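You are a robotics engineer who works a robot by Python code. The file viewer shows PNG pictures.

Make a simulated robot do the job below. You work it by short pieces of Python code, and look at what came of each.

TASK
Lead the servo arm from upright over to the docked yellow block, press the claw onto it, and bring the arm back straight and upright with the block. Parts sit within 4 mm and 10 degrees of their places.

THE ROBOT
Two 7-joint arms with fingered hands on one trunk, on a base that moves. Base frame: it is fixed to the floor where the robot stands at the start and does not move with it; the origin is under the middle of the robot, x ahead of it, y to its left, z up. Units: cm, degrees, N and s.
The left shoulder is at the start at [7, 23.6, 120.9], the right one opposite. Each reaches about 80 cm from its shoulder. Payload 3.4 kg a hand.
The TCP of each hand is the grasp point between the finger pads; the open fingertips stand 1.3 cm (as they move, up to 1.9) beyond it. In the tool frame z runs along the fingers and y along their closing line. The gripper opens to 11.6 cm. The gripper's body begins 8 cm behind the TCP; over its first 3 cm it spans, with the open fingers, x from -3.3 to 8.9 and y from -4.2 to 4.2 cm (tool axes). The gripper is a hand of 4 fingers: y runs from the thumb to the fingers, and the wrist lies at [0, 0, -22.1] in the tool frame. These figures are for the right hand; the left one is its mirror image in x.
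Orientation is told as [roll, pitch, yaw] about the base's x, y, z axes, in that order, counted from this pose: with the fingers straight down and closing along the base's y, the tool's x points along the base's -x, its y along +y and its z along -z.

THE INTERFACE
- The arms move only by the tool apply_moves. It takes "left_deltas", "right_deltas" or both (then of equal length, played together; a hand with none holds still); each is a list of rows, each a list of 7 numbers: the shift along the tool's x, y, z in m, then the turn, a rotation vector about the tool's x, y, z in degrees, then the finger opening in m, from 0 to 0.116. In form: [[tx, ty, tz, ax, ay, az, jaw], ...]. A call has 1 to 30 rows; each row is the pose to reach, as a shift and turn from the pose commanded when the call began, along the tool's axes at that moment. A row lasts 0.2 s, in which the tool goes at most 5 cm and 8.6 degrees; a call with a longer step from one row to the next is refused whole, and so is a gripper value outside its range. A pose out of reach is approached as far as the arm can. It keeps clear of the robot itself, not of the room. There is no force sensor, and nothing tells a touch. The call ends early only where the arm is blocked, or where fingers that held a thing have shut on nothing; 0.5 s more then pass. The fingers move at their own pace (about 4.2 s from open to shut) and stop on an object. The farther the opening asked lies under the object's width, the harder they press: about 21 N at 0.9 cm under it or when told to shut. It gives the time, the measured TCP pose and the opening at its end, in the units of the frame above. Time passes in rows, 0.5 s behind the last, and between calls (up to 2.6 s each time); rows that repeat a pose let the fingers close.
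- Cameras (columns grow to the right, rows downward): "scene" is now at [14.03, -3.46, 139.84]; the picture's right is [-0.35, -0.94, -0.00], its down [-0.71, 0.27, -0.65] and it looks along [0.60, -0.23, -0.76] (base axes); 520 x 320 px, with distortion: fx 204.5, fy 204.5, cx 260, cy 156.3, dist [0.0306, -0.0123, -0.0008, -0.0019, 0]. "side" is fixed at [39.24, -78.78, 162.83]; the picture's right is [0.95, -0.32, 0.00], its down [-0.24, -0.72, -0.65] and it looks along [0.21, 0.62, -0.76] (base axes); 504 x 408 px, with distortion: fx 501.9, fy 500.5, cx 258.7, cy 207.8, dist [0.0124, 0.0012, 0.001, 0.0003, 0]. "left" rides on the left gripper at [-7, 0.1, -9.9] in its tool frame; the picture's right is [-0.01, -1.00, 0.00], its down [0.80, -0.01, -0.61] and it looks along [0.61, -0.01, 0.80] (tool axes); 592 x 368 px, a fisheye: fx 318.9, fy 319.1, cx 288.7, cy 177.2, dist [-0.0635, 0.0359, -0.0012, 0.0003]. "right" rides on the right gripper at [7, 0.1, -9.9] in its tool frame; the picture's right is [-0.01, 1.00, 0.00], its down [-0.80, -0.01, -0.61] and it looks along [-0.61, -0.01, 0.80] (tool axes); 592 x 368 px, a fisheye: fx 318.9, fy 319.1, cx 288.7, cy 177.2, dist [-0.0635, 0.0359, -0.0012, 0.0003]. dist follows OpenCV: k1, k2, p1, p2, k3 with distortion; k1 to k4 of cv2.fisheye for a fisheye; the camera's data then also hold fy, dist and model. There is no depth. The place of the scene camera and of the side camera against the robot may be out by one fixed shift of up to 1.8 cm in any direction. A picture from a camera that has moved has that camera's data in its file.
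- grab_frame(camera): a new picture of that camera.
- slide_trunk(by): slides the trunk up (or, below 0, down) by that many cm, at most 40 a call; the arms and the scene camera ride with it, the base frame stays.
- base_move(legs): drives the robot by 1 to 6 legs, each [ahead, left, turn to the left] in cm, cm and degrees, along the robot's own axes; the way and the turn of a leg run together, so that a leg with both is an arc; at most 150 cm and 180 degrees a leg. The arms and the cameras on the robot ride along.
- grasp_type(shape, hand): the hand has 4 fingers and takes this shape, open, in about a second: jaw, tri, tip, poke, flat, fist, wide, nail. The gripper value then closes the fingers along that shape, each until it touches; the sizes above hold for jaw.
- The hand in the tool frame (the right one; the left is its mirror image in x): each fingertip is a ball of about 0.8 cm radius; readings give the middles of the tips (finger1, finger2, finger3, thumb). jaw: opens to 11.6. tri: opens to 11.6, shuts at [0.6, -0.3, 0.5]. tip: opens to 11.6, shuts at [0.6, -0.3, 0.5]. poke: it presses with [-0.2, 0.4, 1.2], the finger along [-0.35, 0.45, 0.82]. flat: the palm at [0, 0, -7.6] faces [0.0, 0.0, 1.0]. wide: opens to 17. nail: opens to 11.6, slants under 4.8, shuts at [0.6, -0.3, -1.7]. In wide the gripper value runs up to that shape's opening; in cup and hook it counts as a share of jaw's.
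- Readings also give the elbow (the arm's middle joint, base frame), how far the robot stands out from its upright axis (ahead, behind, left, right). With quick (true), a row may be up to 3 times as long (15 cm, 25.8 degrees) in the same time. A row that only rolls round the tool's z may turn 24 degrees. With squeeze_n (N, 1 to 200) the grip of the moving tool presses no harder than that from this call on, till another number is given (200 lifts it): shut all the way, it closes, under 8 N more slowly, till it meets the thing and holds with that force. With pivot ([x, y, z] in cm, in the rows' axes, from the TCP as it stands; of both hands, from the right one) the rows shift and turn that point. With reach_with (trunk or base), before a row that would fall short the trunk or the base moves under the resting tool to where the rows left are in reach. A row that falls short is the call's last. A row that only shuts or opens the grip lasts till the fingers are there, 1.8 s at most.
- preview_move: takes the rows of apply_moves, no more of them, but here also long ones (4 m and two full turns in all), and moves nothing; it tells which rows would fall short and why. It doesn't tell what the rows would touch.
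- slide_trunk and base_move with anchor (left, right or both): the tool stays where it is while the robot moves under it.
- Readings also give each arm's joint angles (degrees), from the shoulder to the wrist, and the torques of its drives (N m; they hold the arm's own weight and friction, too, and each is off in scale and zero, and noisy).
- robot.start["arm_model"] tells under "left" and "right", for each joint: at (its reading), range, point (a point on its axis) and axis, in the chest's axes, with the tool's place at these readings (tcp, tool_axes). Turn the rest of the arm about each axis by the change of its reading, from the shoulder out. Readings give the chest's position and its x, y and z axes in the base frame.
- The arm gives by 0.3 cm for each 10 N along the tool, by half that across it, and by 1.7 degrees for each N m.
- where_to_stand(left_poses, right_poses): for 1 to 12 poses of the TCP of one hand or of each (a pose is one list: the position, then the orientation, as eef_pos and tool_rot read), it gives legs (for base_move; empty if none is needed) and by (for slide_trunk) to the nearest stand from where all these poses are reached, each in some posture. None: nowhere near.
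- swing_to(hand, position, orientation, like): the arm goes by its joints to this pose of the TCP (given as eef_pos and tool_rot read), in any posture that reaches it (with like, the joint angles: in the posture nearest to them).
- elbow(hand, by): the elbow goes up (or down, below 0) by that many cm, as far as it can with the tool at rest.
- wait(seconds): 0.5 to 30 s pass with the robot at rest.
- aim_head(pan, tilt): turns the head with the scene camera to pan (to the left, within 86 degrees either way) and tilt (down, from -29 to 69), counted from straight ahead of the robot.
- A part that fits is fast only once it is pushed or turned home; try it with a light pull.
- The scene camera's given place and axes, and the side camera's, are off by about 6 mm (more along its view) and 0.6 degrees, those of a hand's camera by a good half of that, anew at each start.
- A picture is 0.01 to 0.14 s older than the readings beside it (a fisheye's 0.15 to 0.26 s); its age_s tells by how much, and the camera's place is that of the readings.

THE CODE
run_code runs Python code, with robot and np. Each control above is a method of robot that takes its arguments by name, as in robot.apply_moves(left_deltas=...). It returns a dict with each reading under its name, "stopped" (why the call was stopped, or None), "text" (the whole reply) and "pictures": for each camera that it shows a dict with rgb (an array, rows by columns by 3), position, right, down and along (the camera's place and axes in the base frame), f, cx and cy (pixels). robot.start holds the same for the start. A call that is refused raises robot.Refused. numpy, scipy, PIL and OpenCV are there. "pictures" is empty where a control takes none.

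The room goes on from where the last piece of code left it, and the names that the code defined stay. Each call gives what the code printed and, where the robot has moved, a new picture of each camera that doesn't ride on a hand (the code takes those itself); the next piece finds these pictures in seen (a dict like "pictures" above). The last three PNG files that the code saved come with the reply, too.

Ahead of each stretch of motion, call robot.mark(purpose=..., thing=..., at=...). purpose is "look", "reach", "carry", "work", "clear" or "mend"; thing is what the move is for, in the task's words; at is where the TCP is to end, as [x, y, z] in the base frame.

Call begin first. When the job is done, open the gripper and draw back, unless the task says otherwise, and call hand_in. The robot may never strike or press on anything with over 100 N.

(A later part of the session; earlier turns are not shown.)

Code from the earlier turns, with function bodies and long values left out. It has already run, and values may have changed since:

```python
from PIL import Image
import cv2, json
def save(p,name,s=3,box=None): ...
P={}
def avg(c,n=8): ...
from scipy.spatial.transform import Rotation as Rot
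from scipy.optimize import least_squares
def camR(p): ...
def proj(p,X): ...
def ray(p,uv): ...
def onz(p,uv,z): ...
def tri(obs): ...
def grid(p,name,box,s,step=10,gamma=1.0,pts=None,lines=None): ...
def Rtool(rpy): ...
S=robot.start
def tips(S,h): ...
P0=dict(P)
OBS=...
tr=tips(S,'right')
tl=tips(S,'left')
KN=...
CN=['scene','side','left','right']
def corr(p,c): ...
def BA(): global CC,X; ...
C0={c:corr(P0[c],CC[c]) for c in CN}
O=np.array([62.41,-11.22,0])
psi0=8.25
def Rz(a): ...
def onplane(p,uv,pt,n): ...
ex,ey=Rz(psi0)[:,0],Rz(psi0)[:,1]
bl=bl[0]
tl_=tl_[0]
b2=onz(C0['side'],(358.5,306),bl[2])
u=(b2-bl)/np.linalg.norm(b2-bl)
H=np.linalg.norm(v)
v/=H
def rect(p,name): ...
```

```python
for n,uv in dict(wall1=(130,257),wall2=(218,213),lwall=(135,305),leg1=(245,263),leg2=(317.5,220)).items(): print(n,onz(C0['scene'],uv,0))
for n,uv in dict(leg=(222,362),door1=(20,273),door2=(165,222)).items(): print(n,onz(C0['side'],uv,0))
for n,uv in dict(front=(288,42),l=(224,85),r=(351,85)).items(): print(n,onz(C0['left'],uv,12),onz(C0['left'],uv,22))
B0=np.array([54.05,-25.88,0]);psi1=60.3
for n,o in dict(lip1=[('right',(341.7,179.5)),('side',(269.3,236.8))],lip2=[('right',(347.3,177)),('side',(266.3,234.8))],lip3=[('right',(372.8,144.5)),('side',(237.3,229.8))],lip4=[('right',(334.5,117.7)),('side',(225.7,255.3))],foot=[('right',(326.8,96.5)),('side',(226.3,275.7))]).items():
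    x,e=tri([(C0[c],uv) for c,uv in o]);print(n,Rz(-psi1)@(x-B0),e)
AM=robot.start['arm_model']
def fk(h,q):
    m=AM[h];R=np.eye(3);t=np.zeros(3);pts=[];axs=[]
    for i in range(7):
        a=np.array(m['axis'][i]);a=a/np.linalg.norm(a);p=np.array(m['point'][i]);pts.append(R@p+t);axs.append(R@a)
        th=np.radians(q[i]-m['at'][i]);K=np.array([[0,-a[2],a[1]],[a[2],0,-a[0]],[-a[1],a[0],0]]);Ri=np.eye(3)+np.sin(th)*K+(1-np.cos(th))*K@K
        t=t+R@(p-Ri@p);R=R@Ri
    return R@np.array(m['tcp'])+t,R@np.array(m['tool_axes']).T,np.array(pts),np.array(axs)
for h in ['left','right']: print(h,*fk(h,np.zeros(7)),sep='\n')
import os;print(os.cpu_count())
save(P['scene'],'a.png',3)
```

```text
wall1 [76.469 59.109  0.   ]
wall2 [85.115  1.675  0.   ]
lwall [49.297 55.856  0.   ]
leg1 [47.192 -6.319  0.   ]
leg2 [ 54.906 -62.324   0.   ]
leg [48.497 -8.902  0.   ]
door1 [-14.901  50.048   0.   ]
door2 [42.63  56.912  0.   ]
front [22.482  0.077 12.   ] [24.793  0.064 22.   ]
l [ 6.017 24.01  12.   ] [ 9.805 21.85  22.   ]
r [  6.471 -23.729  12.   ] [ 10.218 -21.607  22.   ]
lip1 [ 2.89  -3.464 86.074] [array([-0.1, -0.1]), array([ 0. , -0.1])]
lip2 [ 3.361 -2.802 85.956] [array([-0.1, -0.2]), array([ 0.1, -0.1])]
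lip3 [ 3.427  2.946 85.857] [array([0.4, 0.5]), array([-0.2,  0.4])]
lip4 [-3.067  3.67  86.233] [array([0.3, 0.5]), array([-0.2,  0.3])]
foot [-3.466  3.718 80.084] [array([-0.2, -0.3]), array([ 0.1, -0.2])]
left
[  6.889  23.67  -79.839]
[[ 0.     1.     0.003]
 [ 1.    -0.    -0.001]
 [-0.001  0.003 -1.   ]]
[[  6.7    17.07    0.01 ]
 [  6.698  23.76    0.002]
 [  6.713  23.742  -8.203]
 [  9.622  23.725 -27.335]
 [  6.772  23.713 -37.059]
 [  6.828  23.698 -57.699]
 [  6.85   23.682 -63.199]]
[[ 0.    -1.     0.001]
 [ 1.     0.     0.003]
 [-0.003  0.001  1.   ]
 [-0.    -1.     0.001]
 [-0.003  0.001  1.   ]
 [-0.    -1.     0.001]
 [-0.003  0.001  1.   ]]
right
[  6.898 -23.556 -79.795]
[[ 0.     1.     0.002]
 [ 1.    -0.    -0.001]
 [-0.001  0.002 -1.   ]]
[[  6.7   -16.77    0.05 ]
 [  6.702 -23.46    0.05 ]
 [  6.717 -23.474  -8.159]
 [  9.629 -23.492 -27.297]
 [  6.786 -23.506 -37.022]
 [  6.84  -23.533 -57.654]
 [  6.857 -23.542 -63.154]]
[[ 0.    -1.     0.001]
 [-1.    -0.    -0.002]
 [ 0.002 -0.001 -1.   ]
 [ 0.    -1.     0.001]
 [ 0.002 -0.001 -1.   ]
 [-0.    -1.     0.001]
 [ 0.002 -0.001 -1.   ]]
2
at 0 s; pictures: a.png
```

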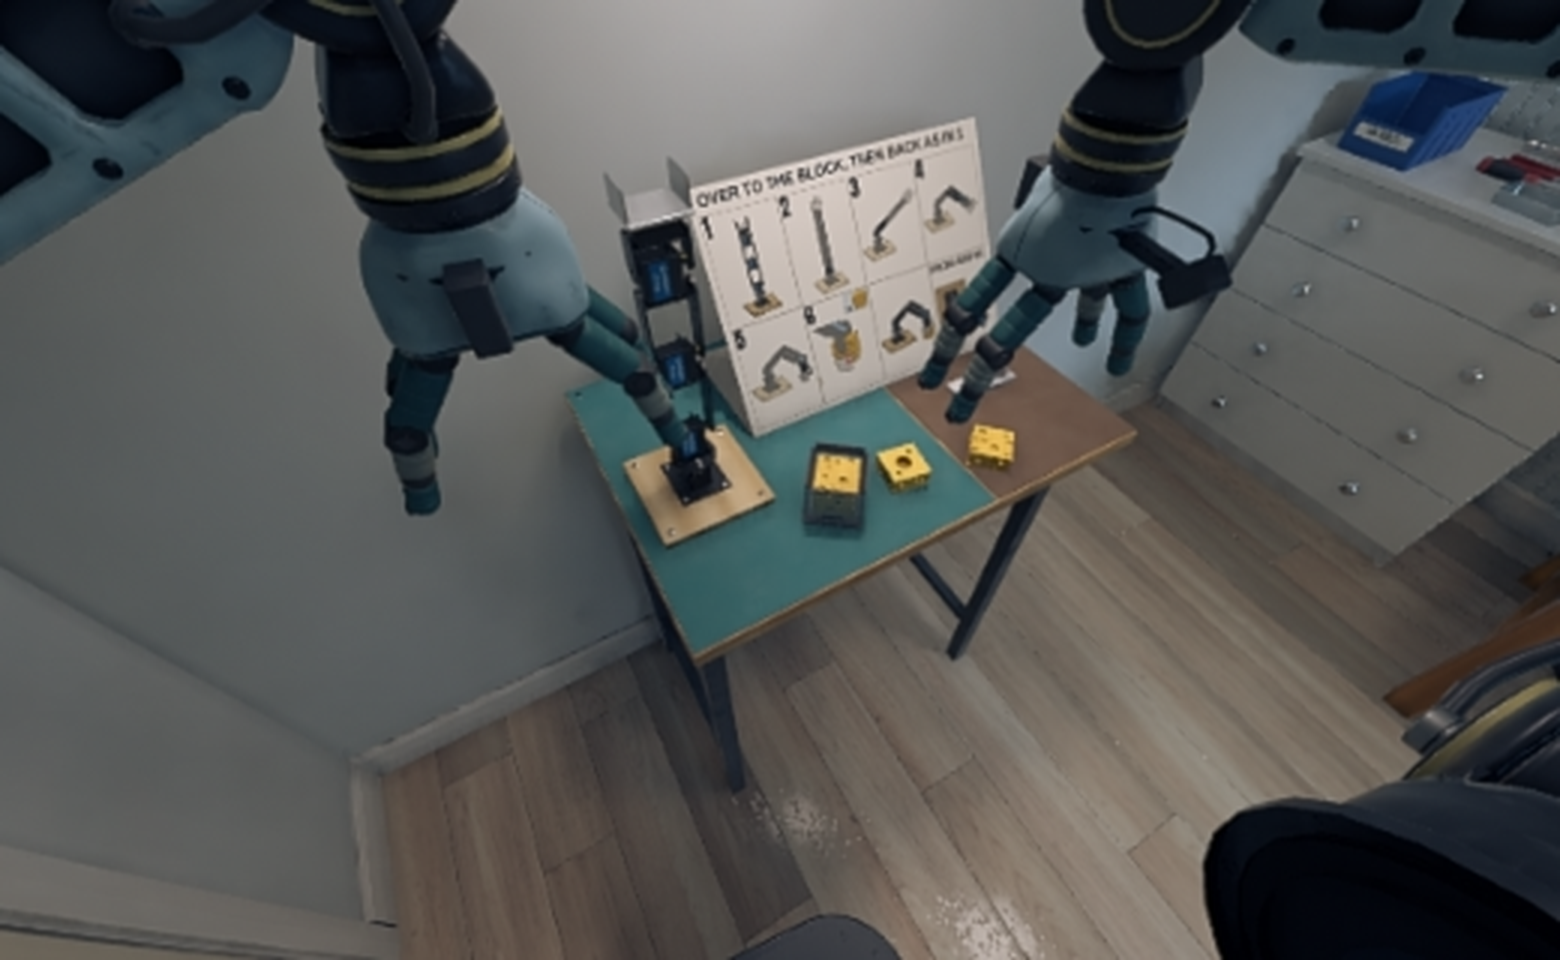

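```python
def Rx(a): return Rot.from_euler('x',a,degrees=True).as_matrix()
def Ry(a): return Rot.from_euler('y',a,degrees=True).as_matrix()
G=dict(O=np.array([62.41,-11.22,89.55]),L1=10.65,L2=9.85,L3=4.95,psiA=188.25,psiB=240.3,wg=1.15)
def link(psi,q1,q2,q3):
    b=Rz(psi)[:,0];z=np.array([0,0,1.]);dv=lambda t:np.sin(np.radians(t))*b+np.cos(np.radians(t))*z
    E=G['O']+G['L1']*dv(q1);W=E+G['L2']*dv(q1+q2);th=q1+q2+q3
    return E,W,dv(th),dv(th+90)
def grip(h,side,cam,psi,q1,q2,q3,tilt=0):
    # side +1: from the back, -1: from the front; cam +1: camera toward the claw
    E,W,d,f=link(psi,q1,q2,q3);zt=side*f;xt=cam*d*(1 if h=='right' else -1);R=np.c_[xt,np.cross(zt,xt),zt]
    R=Rot.from_rotvec(np.cross(d,f)*np.radians(tilt)).as_matrix()@R
    return W+G['wg']*d,R
RNG=np.array(AM['left']['range'])
T0=np.array([[0,1,0],[1,0,0],[0,0,-1.]])
SW=np.radians(np.arange(-180,180,4.))
def ikall(h,p,R,st):
    # st: base x,y,heading,chest z ; returns q[branch,swivel,7], elbow[swivel,3]
    Rb=Rz(st[2]);c=np.array([st[0],st[1],st[3]])+Rb@np.array([.5,0,0]);sg=1 if h=='left' else -1
    Sh=np.array([6.7,23.6*sg,0]);w=Rb.T@(p-22.1*R[:,2]-c)-Sh;Rt=Rb.T@R;D=np.linalg.norm(w)
    a=np.hypot(27.35,2.85);b=np.hypot(30.35,2.85);cs=(D*D-a*a-b*b)/(2*a*b)
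    if abs(cs)>=1: return None,None
    q4=np.degrees(np.arccos(cs)+np.arctan(2.85/27.35)+np.arctan(2.85/30.35));e0=np.array([2.85,0,-27.35]);R4=Ry(-q4);w0=e0+R4@np.array([-2.85,0,-30.35])
    n0=w0/D;u0=e0-n0*(n0@e0);u0/=np.linalg.norm(u0);F0=np.c_[n0,u0,np.cross(n0,u0)]
    n=w/D;u=np.array([0,0,-1.]);u=u-n*(n@u);u/=np.linalg.norm(u);v=np.cross(n,u)*sg
    U=np.cos(SW)[:,None]*u+np.sin(SW)[:,None]*v;F=np.stack([np.tile(n,(len(SW),1)),U,np.cross(n,U)],2);R3=F@F0.T
    e=Rot.from_matrix(R3).as_euler('YXZ',degrees=True);sh=[e,np.c_[e[:,0]+180,180-e[:,1],e[:,2]+180]]
    Rw=np.transpose(R3@R4,(0,2,1))@Rt@T0.T;e=Rot.from_matrix(Rw).as_euler('ZYZ',degrees=True);wr=[e,np.c_[e[:,0]+180,-e[:,1],e[:,2]+180]]
    Q=np.array([np.c_[-s[:,0],sg*s[:,1],sg*s[:,2],np.full(len(SW),q4),sg*x[:,0],-x[:,1],sg*x[:,2]] for s in sh for x in wr]);Q=(Q+180)%360-180
    return Q,(R3@e0+Sh)@Rb.T+c
def marg(Q): return np.minimum(Q-RNG[:,0],RNG[:,1]-Q).min(-1)
for h in ['left','right']:
    Q,E=ikall(h,np.array(S[h+'_eef_pos']),Rtool(S[h+'_tool_rot']),[-.2,0,0,120.8]);i=np.unravel_index(np.abs(Q-S[h+'_joint angles']).sum(-1).argmin(),Q.shape[:2]);print(h,i,np.degrees(SW[i[1]]),Q[i],E[i[1]])
def best(h,poses,st,show=False):
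    M=[];QQ=[];EE=[]
    for p,R in poses:
        Q,E=ikall(h,p,R,st)
        if Q is None: return np.full(4,-99.)
        m=np.minimum(marg(Q),Q[...,3]-25);M.append(m);QQ.append(Q);EE.append(E)
    V=M[0]
    for m in M[1:]: V=np.minimum(np.max([np.roll(V,k,1) for k in range(-7,8)],0),m)
    if show:
        b=V.max(1).argmax() if show is True else show[0]
        for m,Q,E in zip(M,QQ,EE):
            i=m[b].argmax();ok=np.degrees(SW[m[b]>0]);print(b,round(np.degrees(SW[i])),(ok.min().round(),ok.max().round(),len(ok)) if len(ok) else None,Q[b,i].round(),E[i].round(),m[b,i].round())
    return V.max(1)
import time,itertools
t=time.time()
qs=[np.array([45,63,72])*s for s in np.linspace(0,1,7)]+[np.array([55.3,69,55.7])]
for h in ['left','right']:
    poses=[grip(h,1,-1,G['psiB'],*q) for q in qs];res=[]
    for sx,sy,hd,z in itertools.product([14,20,26,32],[-16,-8,0,8,16],[-40,-20,0],[105,115,125,135]):
        sh=Rz(hd)@np.array([7.2,23.6*(1 if h=='left' else -1),0]);st=[sx-sh[0],sy-sh[1],hd,z];v=best(h,poses,st);res.append((v.max().round(1),v.argmax(),sx,sy,np.round(st).tolist()))
    res.sort(reverse=True);print(h,*res[:10],sep='\n');print(time.time()-t)
```

```text
left (np.int64(1), np.int64(66)) 84.0 [ 98.673  14.038 -73.485  91.884 -80.429 108.241  -9.384] [ 33.763  27.583 125.702]
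right (np.int64(2), np.int64(73)) 112.0 [-14.462 118.505  23.57  115.716 117.841 -84.25  -56.217] [ 13.039 -47.091 133.756]
left
(np.float64(2.3), np.int64(1), 32, -16, [17.0, -36.0, -20.0, 105.0])
(np.float64(-2.6), np.int64(0), 32, -16, [17.0, -36.0, -20.0, 115.0])
(np.float64(-2.7), np.int64(0), 26, -8, [11.0, -28.0, -20.0, 105.0])
(np.float64(-3.3), np.int64(0), 32, -16, [11.0, -29.0, -40.0, 135.0])
(np.float64(-3.4), np.int64(0), 20, -8, [5.0, -28.0, -20.0, 105.0])
(np.float64(-3.7), np.int64(0), 32, -8, [11.0, -21.0, -40.0, 105.0])
(np.float64(-3.8), np.int64(1), 26, -16, [11.0, -36.0, -20.0, 115.0])
(np.float64(-3.8), np.int64(0), 32, -16, [11.0, -29.0, -40.0, 125.0])
(np.float64(-3.8), np.int64(0), 32, -16, [11.0, -29.0, -40.0, 115.0])
(np.float64(-4.0), np.int64(1), 26, -16, [11.0, -36.0, -20.0, 105.0])
1.6350078582763672
right
(np.float64(-2.2), np.int64(0), 20, 0, [13.0, 24.0, 0.0, 105.0])
(np.float64(-2.8), np.int64(0), 20, 0, [13.0, 24.0, 0.0, 115.0])
(np.float64(-3.5), np.int64(1), 32, 8, [42.0, 31.0, -40.0, 105.0])
(np.float64(-3.8), np.int64(1), 32, 0, [42.0, 23.0, -40.0, 105.0])
(np.float64(-3.8), np.int64(0), 26, 0, [19.0, 24.0, 0.0, 105.0])
(np.float64(-4.5), np.int64(0), 32, 0, [42.0, 23.0, -40.0, 115.0])
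(np.float64(-5.3), np.int64(0), 32, 0, [25.0, 24.0, 0.0, 105.0])
(np.float64(-5.4), np.int64(1), 32, -8, [33.0, 17.0, -20.0, 125.0])
(np.float64(-5.4), np.int64(0), 32, 0, [33.0, 25.0, -20.0, 115.0])
(np.float64(-6.3), np.int64(1), 32, 0, [33.0, 25.0, -20.0, 105.0])
2.8245739936828613
at 0 s; pictures: none, as the robot has not moved
```

```python
def seq(qm,t1,t2):
    qm=np.array(qm,float);qh=np.array([45,63,72.])
    g1=[grip('right',-1,1,p,0,0,0,t1) for p in np.linspace(G['psiA'],G['psiB'],3)]+[grip('right',-1,1,G['psiB'],*(qm*s),t1) for s in (.5,1)]
    g2=[grip('right',1,-1,G['psiB'],*(qm+(qh-qm)*s),t2) for s in np.linspace(0,1,5)]+[grip('right',1,-1,G['psiB'],55.3,69,55.7,t2)]
    return g1,g2
print(seq((20,25,15),-15,0)[0][0])
for qm in [(15,20,15),(20,25,20),(25,30,20)]:
    g1,g2=seq(qm,-15,0);res=[]
    for sx,sy,hd,z in itertools.product([10,14,18,22,26],[-24,-18,-12,-6],[0,15,30],[105,113,121,129,137]):
        sh=Rz(hd)@np.array([7.2,-23.6,0]);st=[sx-sh[0],sy-sh[1],hd,z];v1=best('right',g1,st);v2=best('right',g2,st);v=np.minimum(v1,v2)
        res.append((float(v.max().round(1)),int(v.argmax()),sx,sy,np.round(st).tolist(),v1.round().tolist(),v2.round().tolist()))
    res.sort(reverse=True);print(qm,*res[:8],sep='\n')
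    res.sort(key=lambda r:-min(r[5][2],r[6][2]));print('branch2',*res[:4],sep='\n')
```

```text
(array([ 62.41, -11.22, 111.2 ]), array([[ 0.256,  0.143,  0.956],
       [ 0.037, -0.99 ,  0.139],
       [ 0.966,  0.   , -0.259]]))
(15, 20, 15)
(12.3, 0, 10, -18, [-8.0, -1.0, 30.0, 121.0], [19.0, -7.0, -4.0, -7.0], [12.0, 6.0, -1.0, -1.0])
(11.5, 0, 22, -24, [15.0, -0.0, 0.0, 137.0], [14.0, 14.0, -13.0, -13.0], [12.0, 12.0, -70.0, -70.0])
(11.5, 0, 22, -24, [9.0, -3.0, 15.0, 137.0], [14.0, 14.0, -6.0, -9.0], [12.0, 12.0, -9.0, -9.0])
(11.5, 0, 22, -24, [4.0, -7.0, 30.0, 137.0], [14.0, 14.0, 0.0, -7.0], [12.0, 4.0, -1.0, -1.0])
(11.1, 0, 14, -18, [7.0, 6.0, 0.0, 129.0], [15.0, -6.0, -29.0, -29.0], [11.0, 11.0, -55.0, -55.0])
(10.8, 0, 14, -18, [-4.0, -1.0, 30.0, 129.0], [15.0, -6.0, -4.0, -6.0], [11.0, 7.0, -3.0, -3.0])
(10.1, 0, 18, -24, [11.0, -0.0, 0.0, 129.0], [10.0, 4.0, -24.0, -24.0], [13.0, 13.0, -17.0, -17.0])
(10.1, 0, 18, -24, [5.0, -3.0, 15.0, 129.0], [10.0, 4.0, -7.0, -9.0], [10.0, 10.0, -7.0, -7.0])
branch2
(9.4, 0, 14, -12, [-4.0, 5.0, 30.0, 121.0], [9.0, 0.0, 9.0, -0.0], [13.0, 10.0, 6.0, 6.0])
(6.5, 2, 14, -6, [-4.0, 11.0, 30.0, 113.0], [12.0, 12.0, 12.0, 12.0], [-3.0, -3.0, 6.0, 6.0])
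(8.5, 0, 14, -18, [-4.0, -1.0, 30.0, 121.0], [10.0, -8.0, 10.0, -8.0], [9.0, 7.0, 4.0, 4.0])
(3.6, 0, 18, -6, [-0.0, 11.0, 30.0, 121.0], [4.0, 4.0, 4.0, 4.0], [12.0, 13.0, 11.0, 10.0])
(20, 25, 20)
(18.0, 0, 14, -24, [7.0, -0.0, 0.0, 129.0], [18.0, -0.0, -41.0, -41.0], [21.0, 21.0, -46.0, -46.0])
(18.0, 0, 14, -24, [1.0, -3.0, 15.0, 129.0], [18.0, -0.0, -43.0, -43.0], [19.0, 15.0, -9.0, -9.0])
(16.0, 0, 10, -18, [-8.0, -1.0, 30.0, 121.0], [19.0, -7.0, -15.0, -15.0], [16.0, 10.0, 2.0, 2.0])
(15.5, 0, 10, -18, [3.0, 6.0, 0.0, 121.0], [19.0, -7.0, -28.0, -28.0], [16.0, 15.0, -33.0, -33.0])
(15.4, 0, 14, -24, [-4.0, -7.0, 30.0, 129.0], [18.0, -0.0, -24.0, -24.0], [15.0, 11.0, 1.0, 1.0])
(15.2, 0, 10, -24, [3.0, -0.0, 0.0, 121.0], [22.0, -2.0, -26.0, -26.0], [15.0, 15.0, -27.0, -27.0])
(13.5, 0, 10, -24, [3.0, -0.0, 0.0, 129.0], [14.0, -4.0, -48.0, -48.0], [16.0, 16.0, -51.0, -51.0])
(13.5, 0, 10, -24, [-3.0, -3.0, 15.0, 129.0], [14.0, -4.0, -50.0, -50.0], [16.0, 16.0, -55.0, -55.0])
branch2
(9.7, 0, 14, -18, [-4.0, -1.0, 30.0, 113.0], [10.0, 9.0, 10.0, 10.0], [11.0, 11.0, 10.0, 10.0])
(9.4, 0, 14, -12, [-4.0, 5.0, 30.0, 113.0], [9.0, 9.0, 9.0, 9.0], [15.0, 11.0, 13.0, 13.0])
(8.0, 0, 14, -24, [-4.0, -7.0, 30.0, 113.0], [13.0, 9.0, 8.0, 8.0], [8.0, 6.0, 7.0, 7.0])
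(7.4, 2, 18, -6, [-0.0, 11.0, 30.0, 105.0], [9.0, 9.0, 9.0, 9.0], [4.0, 4.0, 7.0, 7.0])
(25, 30, 20)
(19.0, 0, 10, -24, [3.0, -0.0, 0.0, 121.0], [19.0, -2.0, -36.0, -36.0], [23.0, 18.0, -27.0, -27.0])
(19.0, 0, 10, -24, [-3.0, -3.0, 15.0, 121.0], [19.0, -3.0, -37.0, -37.0], [20.0, 18.0, -12.0, -9.0])
(17.4, 0, 10, -24, [3.0, -0.0, 0.0, 113.0], [22.0, 13.0, -18.0, -18.0], [17.0, 17.0, -6.0, -6.0])
(16.8, 0, 10, -18, [-8.0, -1.0, 30.0, 105.0], [24.0, 23.0, 11.0, 11.0], [17.0, 7.0, 8.0, 8.0])
(16.5, 0, 10, -18, [3.0, 6.0, 0.0, 113.0], [19.0, 10.0, -19.0, -19.0], [17.0, 16.0, -10.0, -10.0])
(15.9, 0, 10, -24, [-8.0, -7.0, 30.0, 121.0], [19.0, -2.0, -39.0, -39.0], [16.0, 16.0, -2.0, -2.0])
(15.6, 0, 10, -12, [3.0, 12.0, 0.0, 113.0], [19.0, 14.0, -23.0, -23.0], [16.0, 11.0, -17.0, -17.0])
(15.5, 0, 10, -12, [-8.0, 5.0, 30.0, 105.0], [23.0, 18.0, 11.0, 11.0], [16.0, 7.0, 11.0, 11.0])
branch2
(15.5, 0, 10, -12, [-8.0, 5.0, 30.0, 105.0], [23.0, 18.0, 11.0, 11.0], [16.0, 7.0, 11.0, 11.0])
(12.1, 0, 14, -12, [-4.0, 5.0, 30.0, 105.0], [14.0, 14.0, 13.0, 13.0], [12.0, 10.0, 11.0, 12.0])
(13.3, 0, 14, -18, [-4.0, -1.0, 30.0, 105.0], [15.0, 15.0, 15.0, 15.0], [13.0, 9.0, 10.0, 10.0])
(10.4, 2, 14, -6, [-4.0, 11.0, 30.0, 105.0], [17.0, 17.0, 10.0, 10.0], [7.0, 7.0, 12.0, 11.0])
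at 0 s; pictures: none, as the robot has not moved
```

```python
g1,g2=seq((20,24,11),-18,0)
for z in [121,125,129,133]:
    print(z,[(x,int(best('right',g1,[x,0,0,z])[0]),int(best('right',g2,[x,0,0,z])[0])) for x in [0,3,6,9,12]])
st=[8,0,0,129]
best('right',g1,st,(0,));print();best('right',g2,st,(0,))
for p,R in g1+g2: print(p.round(1),(p-22.1*R[:,2]).round(1))
def rpy(R): return Rot.from_matrix(R@np.diag([-1,1,-1.])).as_euler('xyz',degrees=True)
print(robot.where_to_stand(right_poses=[np.r_[p,rpy(R)].tolist() for p,R in g1+g2])['text'])
```

```text
121 [(0, 28, 0), (3, 21, 8), (6, 14, 9), (9, 8, 12), (12, 2, 12)]
125 [(0, 30, 2), (3, 23, 10), (6, 16, 12), (9, 10, 14), (12, 4, 14)]
129 [(0, 21, -9), (3, 25, 12), (6, 19, 14), (9, 12, 15), (12, 7, 17)]
133 [(0, -7, -99), (3, 17, -99), (6, 22, 2), (9, 16, 16), (12, 11, 18)]
0 -8 (np.float64(-24.0), np.float64(132.0), 35) [ -3.  -7. -17. 129. -12. -55.  93.] [ 16. -20. 102.] 15.0
0 -4 (np.float64(-24.0), np.float64(120.0), 35) [  2.  -4.   1. 125.  35. -66.  58.] [ 19. -22. 102.] 19.0
0 16 (np.float64(-32.0), np.float64(120.0), 37) [ 15.  16.   0. 107.  73. -72.  43.] [ 25. -31. 104.] 37.0
0 28 (np.float64(-36.0), np.float64(128.0), 37) [  0.  23.   3.  99. 119. -59.   6.] [ 18. -35. 104.] 45.0
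0 8 (np.float64(-48.0), np.float64(144.0), 41) [  4.   7.  15.  74. 134. -86. -16.] [ 20. -28. 102.] 29.0

0 128 (np.float64(104.0), np.float64(148.0), 12) [ 110.   15. -129.   73.  112. -100.   76.] [ 41. -28. 136.] 15.0
0 104 (np.float64(56.0), np.float64(132.0), 20) [ 104.   50. -112.  102.   96.  -81.   79.] [ 34. -43. 133.] 34.0
0 56 (np.float64(-140.0), np.float64(112.0), 29) [ 13.  53. -12. 113.  72. -83.  57.] [ 22. -45. 113.] 31.0
0 40 (np.float64(-140.0), np.float64(108.0), 45) [ -9.  32.  13. 102.  88. -73.  21.] [ 14. -39. 106.] 42.0
0 40 (np.float64(-32.0), np.float64(152.0), 40) [ -4.  26.   8.  71. 122. -77. -18.] [ 16. -36. 105.] 38.0
0 36 (np.float64(-40.0), np.float64(160.0), 44) [  2.  23.   8.  57. 119. -82. -25.] [ 19. -35. 104.] 32.0
[ 62.4 -11.2 111.2] [ 41.6 -14.2 118. ]
[ 62.4 -11.2 111.2] [ 45.  -23.1 118. ]
[ 62.4 -11.2 111.2] [ 52.  -29.5 118. ]
[ 59.4 -16.5 110.2] [ 48.6 -35.4 106.5]
[ 56.7 -21.1 107.3] [ 48.  -36.5  94. ]
[ 56.7 -21.1 107.3] [ 63.  -10.1 125.4]
[ 55.3 -23.7 104.1] [ 56.  -22.5 126.2]
[ 54.3 -25.4 100.4] [ 49.3 -34.2 120. ]
[ 53.9 -26.1  96.5] [ 44.6 -42.5 108. ]
[ 54.  -25.9  92.9] [ 43.1 -45.1  92.9]
[ 54.  -25.9  88.9] [ 43.1 -45.1  88.9]
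solution.py:74: UserWarning: Gimbal lock detected. Setting third angle to zero since it is not possible to uniquely determine all angles.
legs: [[7.5, -7.5, 0.0], [0.0, 0.0, 15.0]]
by: 0.0
at 0 s; pictures: scene, side
```

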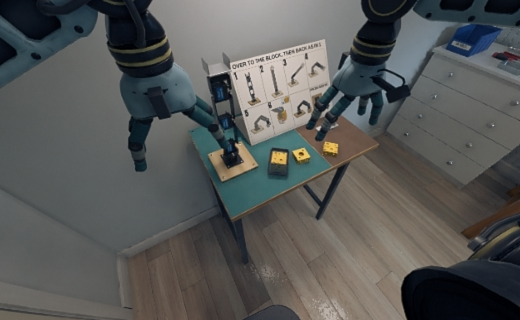

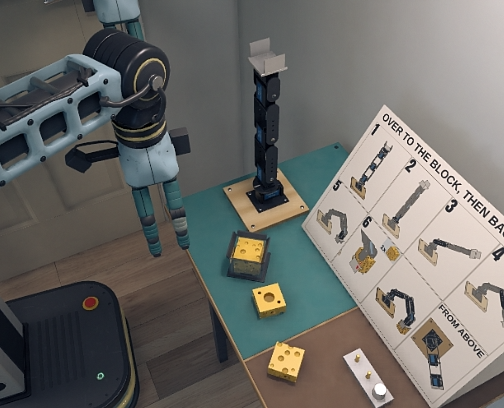

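```python
import warnings;warnings.filterwarnings('ignore')
from scipy.spatial.transform import Slerp
LAST=dict(S);CMD={}
def meas(h='right',r=None):
    r=r or LAST;return np.array(r[h+'_eef_pos'],float),Rtool(r[h+'_tool_rot'])
for h in ['left','right']: CMD[h]=meas(h)
def rows_of(h,poses,jaws):
    p0,R0=CMD[h];jaws=np.broadcast_to(jaws,len(poses))
    return [np.r_[R0.T@(p-p0)/100,Rot.from_matrix(R0.T@R).as_rotvec(degrees=True),j/100].tolist() for (p,R),j in zip(poses,jaws)]
def rep(r,h='right'):
    global LAST
    LAST={**LAST,**r};p,R=meas(h);pc,Rc=CMD[h]
    print('t',r.get('time_s'),'stopped',r['stopped'],'pos',p,'err(tool)',Rc.T@(p-pc),'roterr',Rot.from_matrix(Rc.T@R).as_rotvec(degrees=True).round(2),'w',LAST[h+'_grip_width'])
    print('  q',LAST[h+'_joint angles'],'tau',LAST[h+'_joint torques'],'elbow',LAST[h+'_elbow'],'chest',LAST['chest position']);print('  tips',LAST[h+'_fingertips'])
def go(poses,jaws,h='right',**kw):
    r=robot.apply_moves(**{h+'_deltas':rows_of(h,poses,jaws)},**kw);CMD[h]=poses[-1];rep(r,h);return r
def prev(poses,jaws=8,h='right'): print(robot.preview_move(**{h+'_deltas':rows_of(h,poses,jaws)})['text'])
def ease(n): s=np.arange(1,n+1)/n;return s*s*(3-2*s)
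def line(a,b,n,e=True):
    s=ease(n) if e else np.arange(1,n+1)/n;sl=Slerp([0,1],Rot.from_matrix([a[1],b[1]]));return [(a[0]+(b[0]-a[0])*t,sl(min(t,1)).as_matrix()) for t in s]
def back(pose,d): return pose[0]-pose[1][:,2]*d,pose[1]
G['wg']=1.25
pre=back(grip('right',-1,1,G['psiA'],0,0,0,-18),6.0);print(pre)
Q,E=ikall('right',*pre,[7,0,0,130])
q0=np.array(S['right_joint angles'])
for sw in [20,48,72]:
    i=np.abs(np.degrees(SW)-sw).argmin();print(sw,Q[0,i].round(),E[i].round())
    for s in np.linspace(0,1,7):
        p,R,pts,_=fk('right',q0+(Q[0,i]-q0)*s);print('   ',(p+[.5,0,130]).round(),R[:,2].round(2),(pts[5]+[.5,0,130]).round())
Lp=(np.array([42,17,113.5]),Rz(20)@CMD['left'][1])
prev(line(CMD['left'],Lp,7),11.6,'left')
Ql,El=ikall('left',*Lp,[0,0,0,120.8]);print(Ql[1,66],El[66])
```

```text
(array([ 56.763, -12.039, 113.154]), array([[ 0.306,  0.143,  0.941],
       [ 0.044, -0.99 ,  0.136],
       [ 0.951, -0.   , -0.309]]))
20 [ -1.  21. -28. 140. -15. -64. 121.] [ 16. -32. 104.]
    [ 40. -32. 119.] [ 0. -0. -1.] [ 39. -32. 141.]
    [ 41. -37. 113.] [ 0.14 -0.04 -0.99] [ 38. -36. 135.]
    [ 43. -37. 107.] [ 0.29 -0.05 -0.96] [ 37. -36. 128.]
    [ 45. -34. 102.] [ 0.45 -0.02 -0.89] [ 35. -33. 122.]
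    [ 47. -27. 101.] [ 0.63  0.04 -0.77] [ 33. -28. 118.]
    [ 49. -19. 105.] [ 0.81  0.1  -0.58] [ 31. -21. 118.]
    [ 50. -12. 113.] [ 0.94  0.14 -0.31] [ 29. -15. 120.]
48 [ 18.  43. -45. 140. -13. -70. 148.] [ 23. -41. 110.]
    [ 40. -32. 119.] [ 0. -0. -1.] [ 39. -32. 141.]
    [ 41. -38. 114.] [ 0.13 -0.1  -0.99] [ 38. -36. 136.]
    [ 43. -40. 109.] [ 0.26 -0.17 -0.95] [ 37. -36. 130.]
    [ 45. -37. 105.] [ 0.43 -0.19 -0.88] [ 35. -33. 124.]
    [ 48. -31. 104.] [ 0.62 -0.14 -0.77] [ 34. -28. 121.]
    [ 50. -22. 106.] [ 0.81 -0.02 -0.59] [ 32. -22. 119.]
    [ 50. -12. 113.] [ 0.94  0.14 -0.31] [ 29. -15. 120.]
72 [ 49.  55. -75. 140.  -9. -74. 170.] [ 28. -45. 119.]
    [ 40. -32. 119.] [ 0. -0. -1.] [ 39. -32. 141.]
    [ 41. -39. 115.] [ 0.12 -0.14 -0.98] [ 38. -36. 136.]
    [ 42. -42. 110.] [ 0.24 -0.24 -0.94] [ 37. -36. 131.]
    [ 44. -40. 106.] [ 0.4  -0.28 -0.87] [ 36. -33. 126.]
    [ 48. -33. 106.] [ 0.6  -0.24 -0.76] [ 35. -28. 122.]
    [ 51. -24. 108.] [ 0.81 -0.1  -0.57] [ 33. -21. 121.]
    [ 50. -12. 113.] [ 0.94  0.14 -0.31] [ 29. -15. 120.]
every row is in reach
left fingertips at the last pose, as now bent (base frame): [[41.4, 24.0, 113.1], [37.8, 22.7, 113.1], [42.3, 10.3, 113.1], [45.9, 11.6, 113.1]]
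[100.373  46.817 -75.254 108.441 -75.47  108.71   -5.04 ] [ 27.457  41.657 125.245]
at 0 s; pictures: scene, side
```

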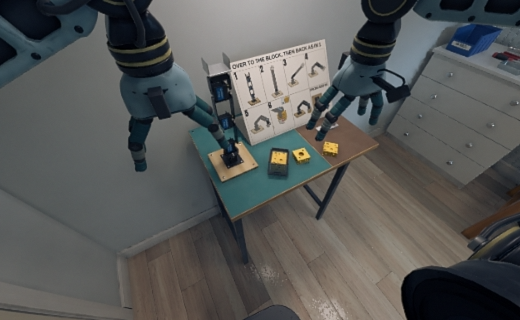

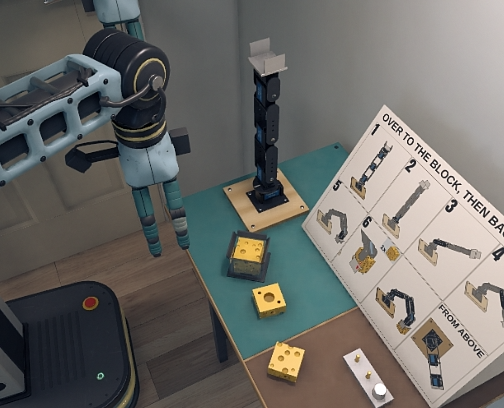

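```python
Lp=(np.array([44,14,113.5]),Rz(18)@CMD['left'][1])
robot.mark(purpose='clear',thing='servo arm',at=Lp[0].tolist())
go(line(CMD['left'],Lp,6),11.6,'left')
pre=back(grip('right',-1,1,G['psiA'],0,0,0,-18),5.5)
robot.mark(purpose='reach',thing='servo arm',at=pre[0].tolist())
r=robot.slide_trunk(by=9);rep(r);CMD['right']=meas()
tgt=(pre[0]-[6,0,0],pre[1])
r=robot.swing_to(hand='right',position=tgt[0].tolist(),orientation=rpy(tgt[1]).tolist(),like=[0,21,-27,137,-15,-63,120]);CMD['right']=tgt;rep(r)
```

```text
t 2.4 stopped None pos [ 43.98  14.08 113.67] err(tool) [-0.005  0.083 -0.17 ] roterr [-0.2  0.  -0.1] w 11.6
  q [108.3, 40.9, -85.4, 102.4, -72.5, 103.0, -7.9] tau [11.13, -1.11, 6.51, -0.98, 0.03, 0.0, 0.07] elbow [28.23, 39.36, 128.23] chest [0.32, -0.11, 120.97]
  tips [[-1.88, 6.61, 0.51], [1.96, 6.58, 0.46], [1.91, -6.61, 0.51], [-1.89, -6.64, 0.49]]
t 4.2 stopped None pos [ 39.55 -32.28 118.78] err(tool) [ 0.1   0.04 -8.84] roterr [-0.1  0.1  0. ] w 11.6
  q [-14.8, 116.6, 25.1, 116.8, 116.7, -85.7, -54.9] tau [5.94, 7.02, 5.2, -2.04, 0.03, -0.11, 0.0] elbow [13.06, -47.56, 141.85] chest [0.43, -0.18, 129.89]
  tips [[1.89, 6.58, 0.44], [-1.83, 6.54, 0.44], [-1.86, -6.64, 0.48], [1.98, -6.62, 0.46]]
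t 8.6 stopped None pos [ 51.19 -11.92 113.06] err(tool) [ 0.046 -0.056 -0.053] roterr [ 0.05 -0.1  -0.02] w 11.6
  q [45.9, 53.4, -69.3, 137.0, -7.5, -72.3, 166.3] tau [6.12, 2.68, 5.02, 3.77, -0.8, 0.14, -0.01] elbow [21.12, -43.85, 117.51] chest [0.31, -0.0, 129.86]
  tips [[1.89, 6.58, 0.44], [-1.83, 6.54, 0.44], [-1.86, -6.64, 0.48], [1.98, -6.62, 0.46]]
at 9 s; pictures: scene, side
```

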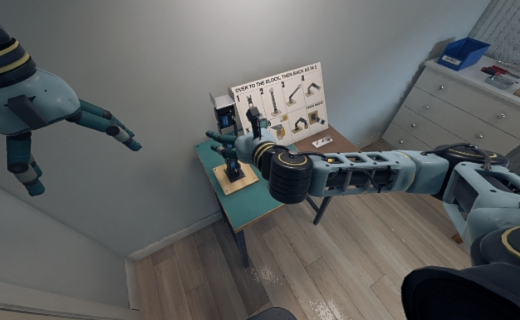

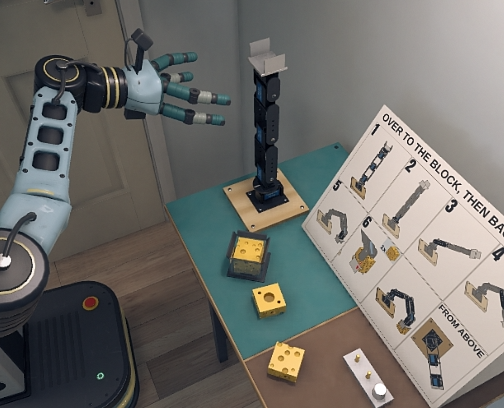

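```python
def shots(cs=('scene','side','right'),n=3):
    out={}
    for c in cs:
        ps=[robot.grab_frame(camera=c)['pictures'][c] for i in range(n if c in('scene','side') else 2*n)]
        p=dict(ps[-1]);p['rgb']=np.mean([np.asarray(x['rgb'],float) for x in ps],0);out[c]=p
    return out
def cal(Pn): return {c:corr(p,CC[c]) for c,p in Pn.items()}
def model(psi,q1,q2,q3,block=False):
    E,W,d,f=link(psi,q1,q2,q3);a=np.cross(d,f);L=[]
    def loop(pts): L.extend([(pts[i],pts[(i+1)%len(pts)]) for i in range(len(pts))])
    F=lambda u,v,w:W+u*f+v*a+w*d
    for s in (-1,1):
        loop([F(-1.85,2.66*s,G['L3']),F(-1.85,2.66*s,G['L3']+2.55),F(1.85,2.66*s,G['L3']+2.55),F(1.85,2.66*s,G['L3'])])
        for J,dd,l in [(W,d,2.5),(E,(W-E)/G['L2'],G['L2']-2.9),(G['O'],(E-G['O'])/G['L1'],G['L1']-2.8)]:
            ff=np.cross(a,dd);t=np.radians(np.arange(0,181,45))
            loop([J+2.75*s*a+l*dd+1.25*(np.cos(x)*ff+np.sin(x)*dd) for x in t]+[J+2.75*s*a-1.25*(np.cos(x)*ff+np.sin(x)*dd) for x in t])
    loop([F(-2.2,-2.8,G['L3']),F(-2.2,2.8,G['L3']),F(2.2,2.8,G['L3']),F(2.2,-2.8,G['L3'])])
    if block: loop([F(u,v,G['L3']+5) for u,v in [(-2.5,-2.5),(-2.5,2.5),(2.5,2.5),(2.5,-2.5)]])
    return L,np.array([J+2.8*s*a for J in (G['O'],E,W) for s in (-1,1)])
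P1=shots(('scene','side','right','left'));C1=cal(P1);S1=dict(LAST)
L,pins=model(G['psiA'],0,0,0)
grid(C1['right'],'a.png',(170,60,410,368),5,gamma=.6)
grid(C1['right'],'b.png',(170,60,410,368),4,gamma=.6,lines=L,pts=np.r_[pins,list(X.values())])
grid(C1['side'],'c.png',(120,20,300,150),8,gamma=.7,pts=tips(LAST,'right'))
```

```text
at 9 s; pictures: a.png, b.png, c.png
```

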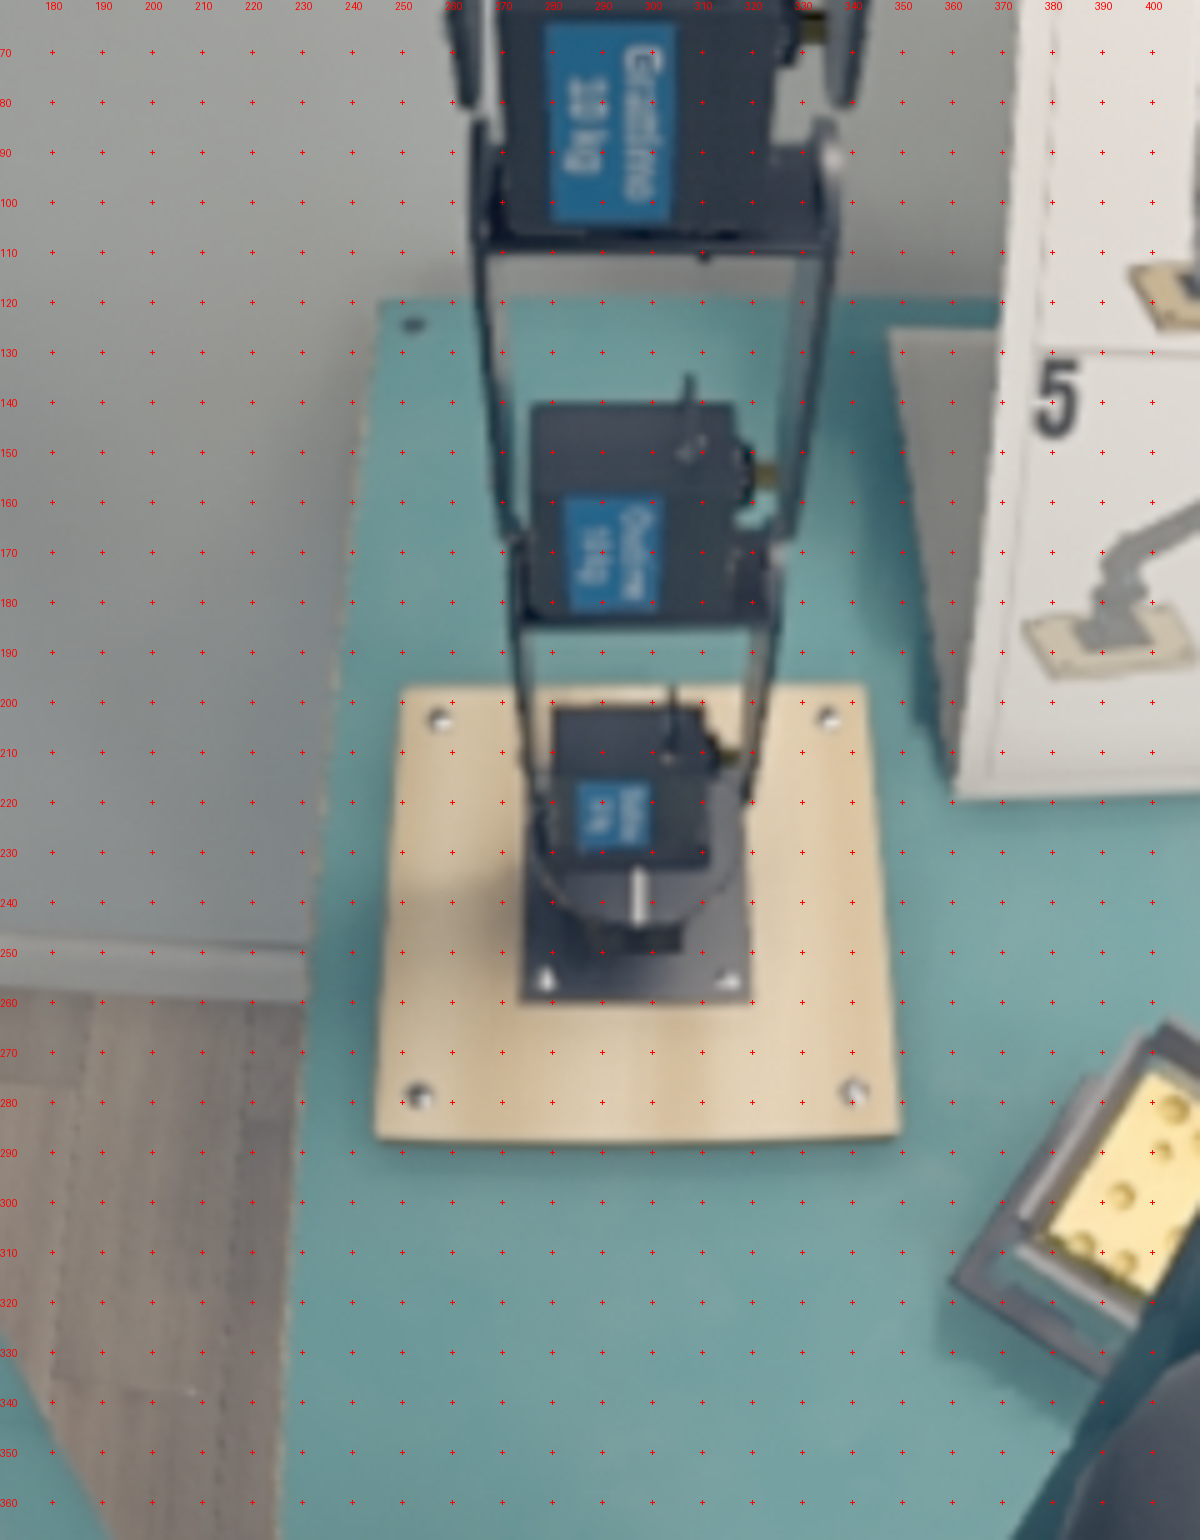

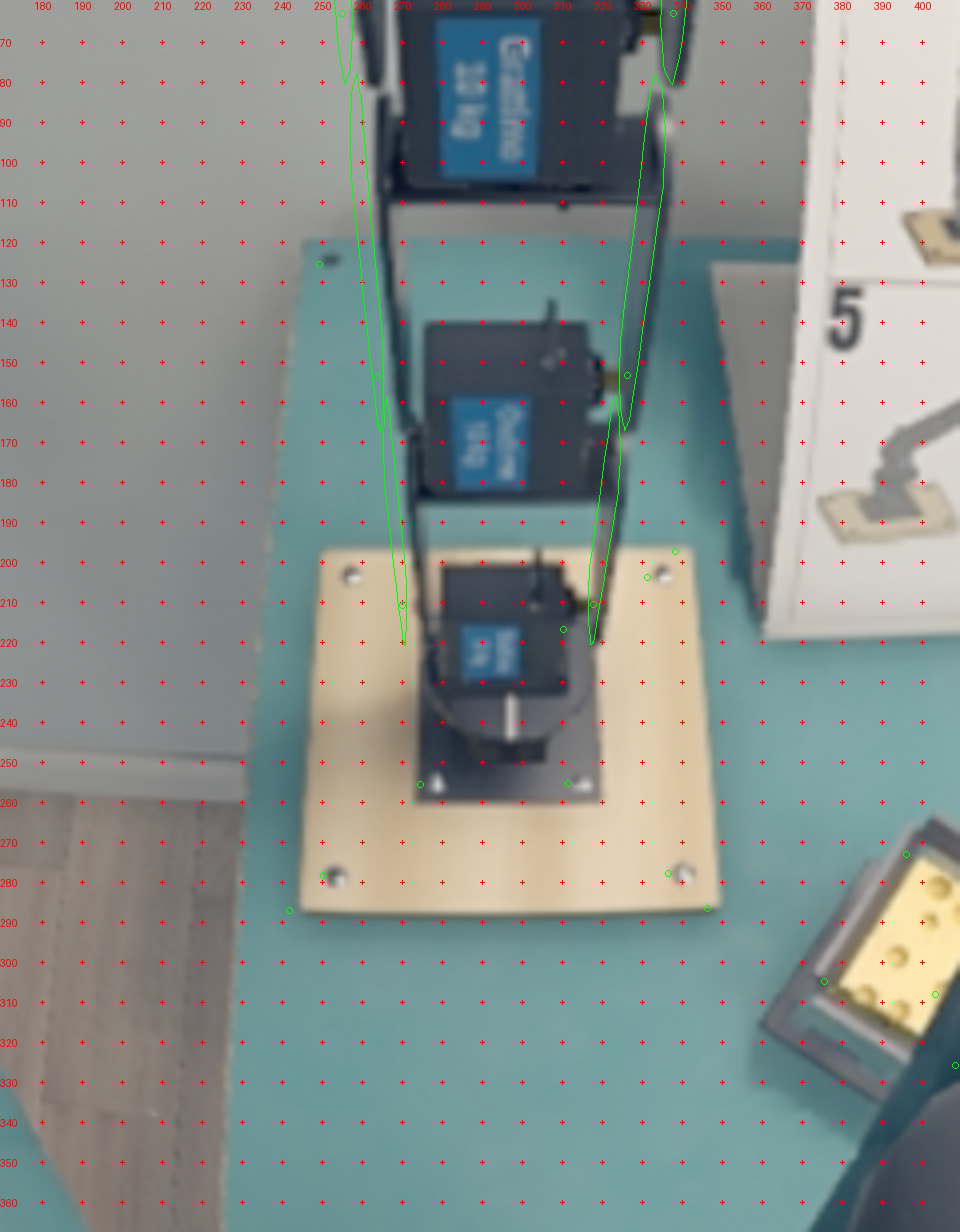

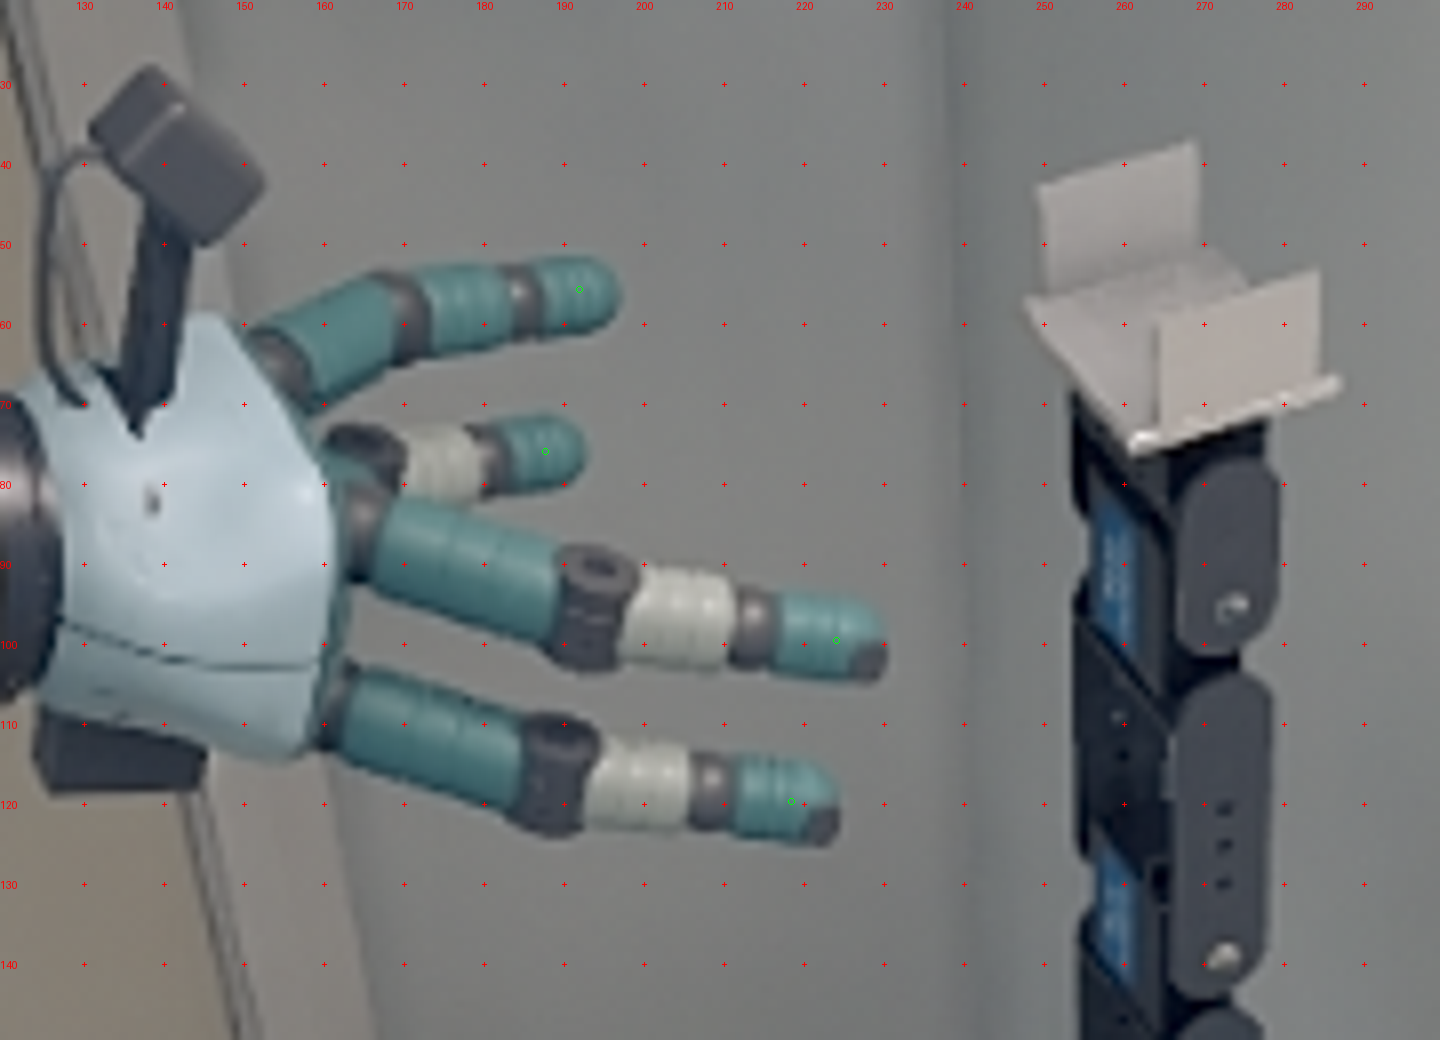

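```python
grid(C1['right'],'a.png',(240,0,360,120),10,gamma=.55)
grid(C1['right'],'b.png',(60,0,520,260),3,step=20,gamma=.6,pts=tips(LAST,'right'))
grid(C1['scene'],'c.png',(180,80,290,210),10,gamma=.6,pts=np.r_[tips(LAST,'right'),list(X.values())])
```

```text
at 9 s; pictures: a.png, b.png, c.png
```

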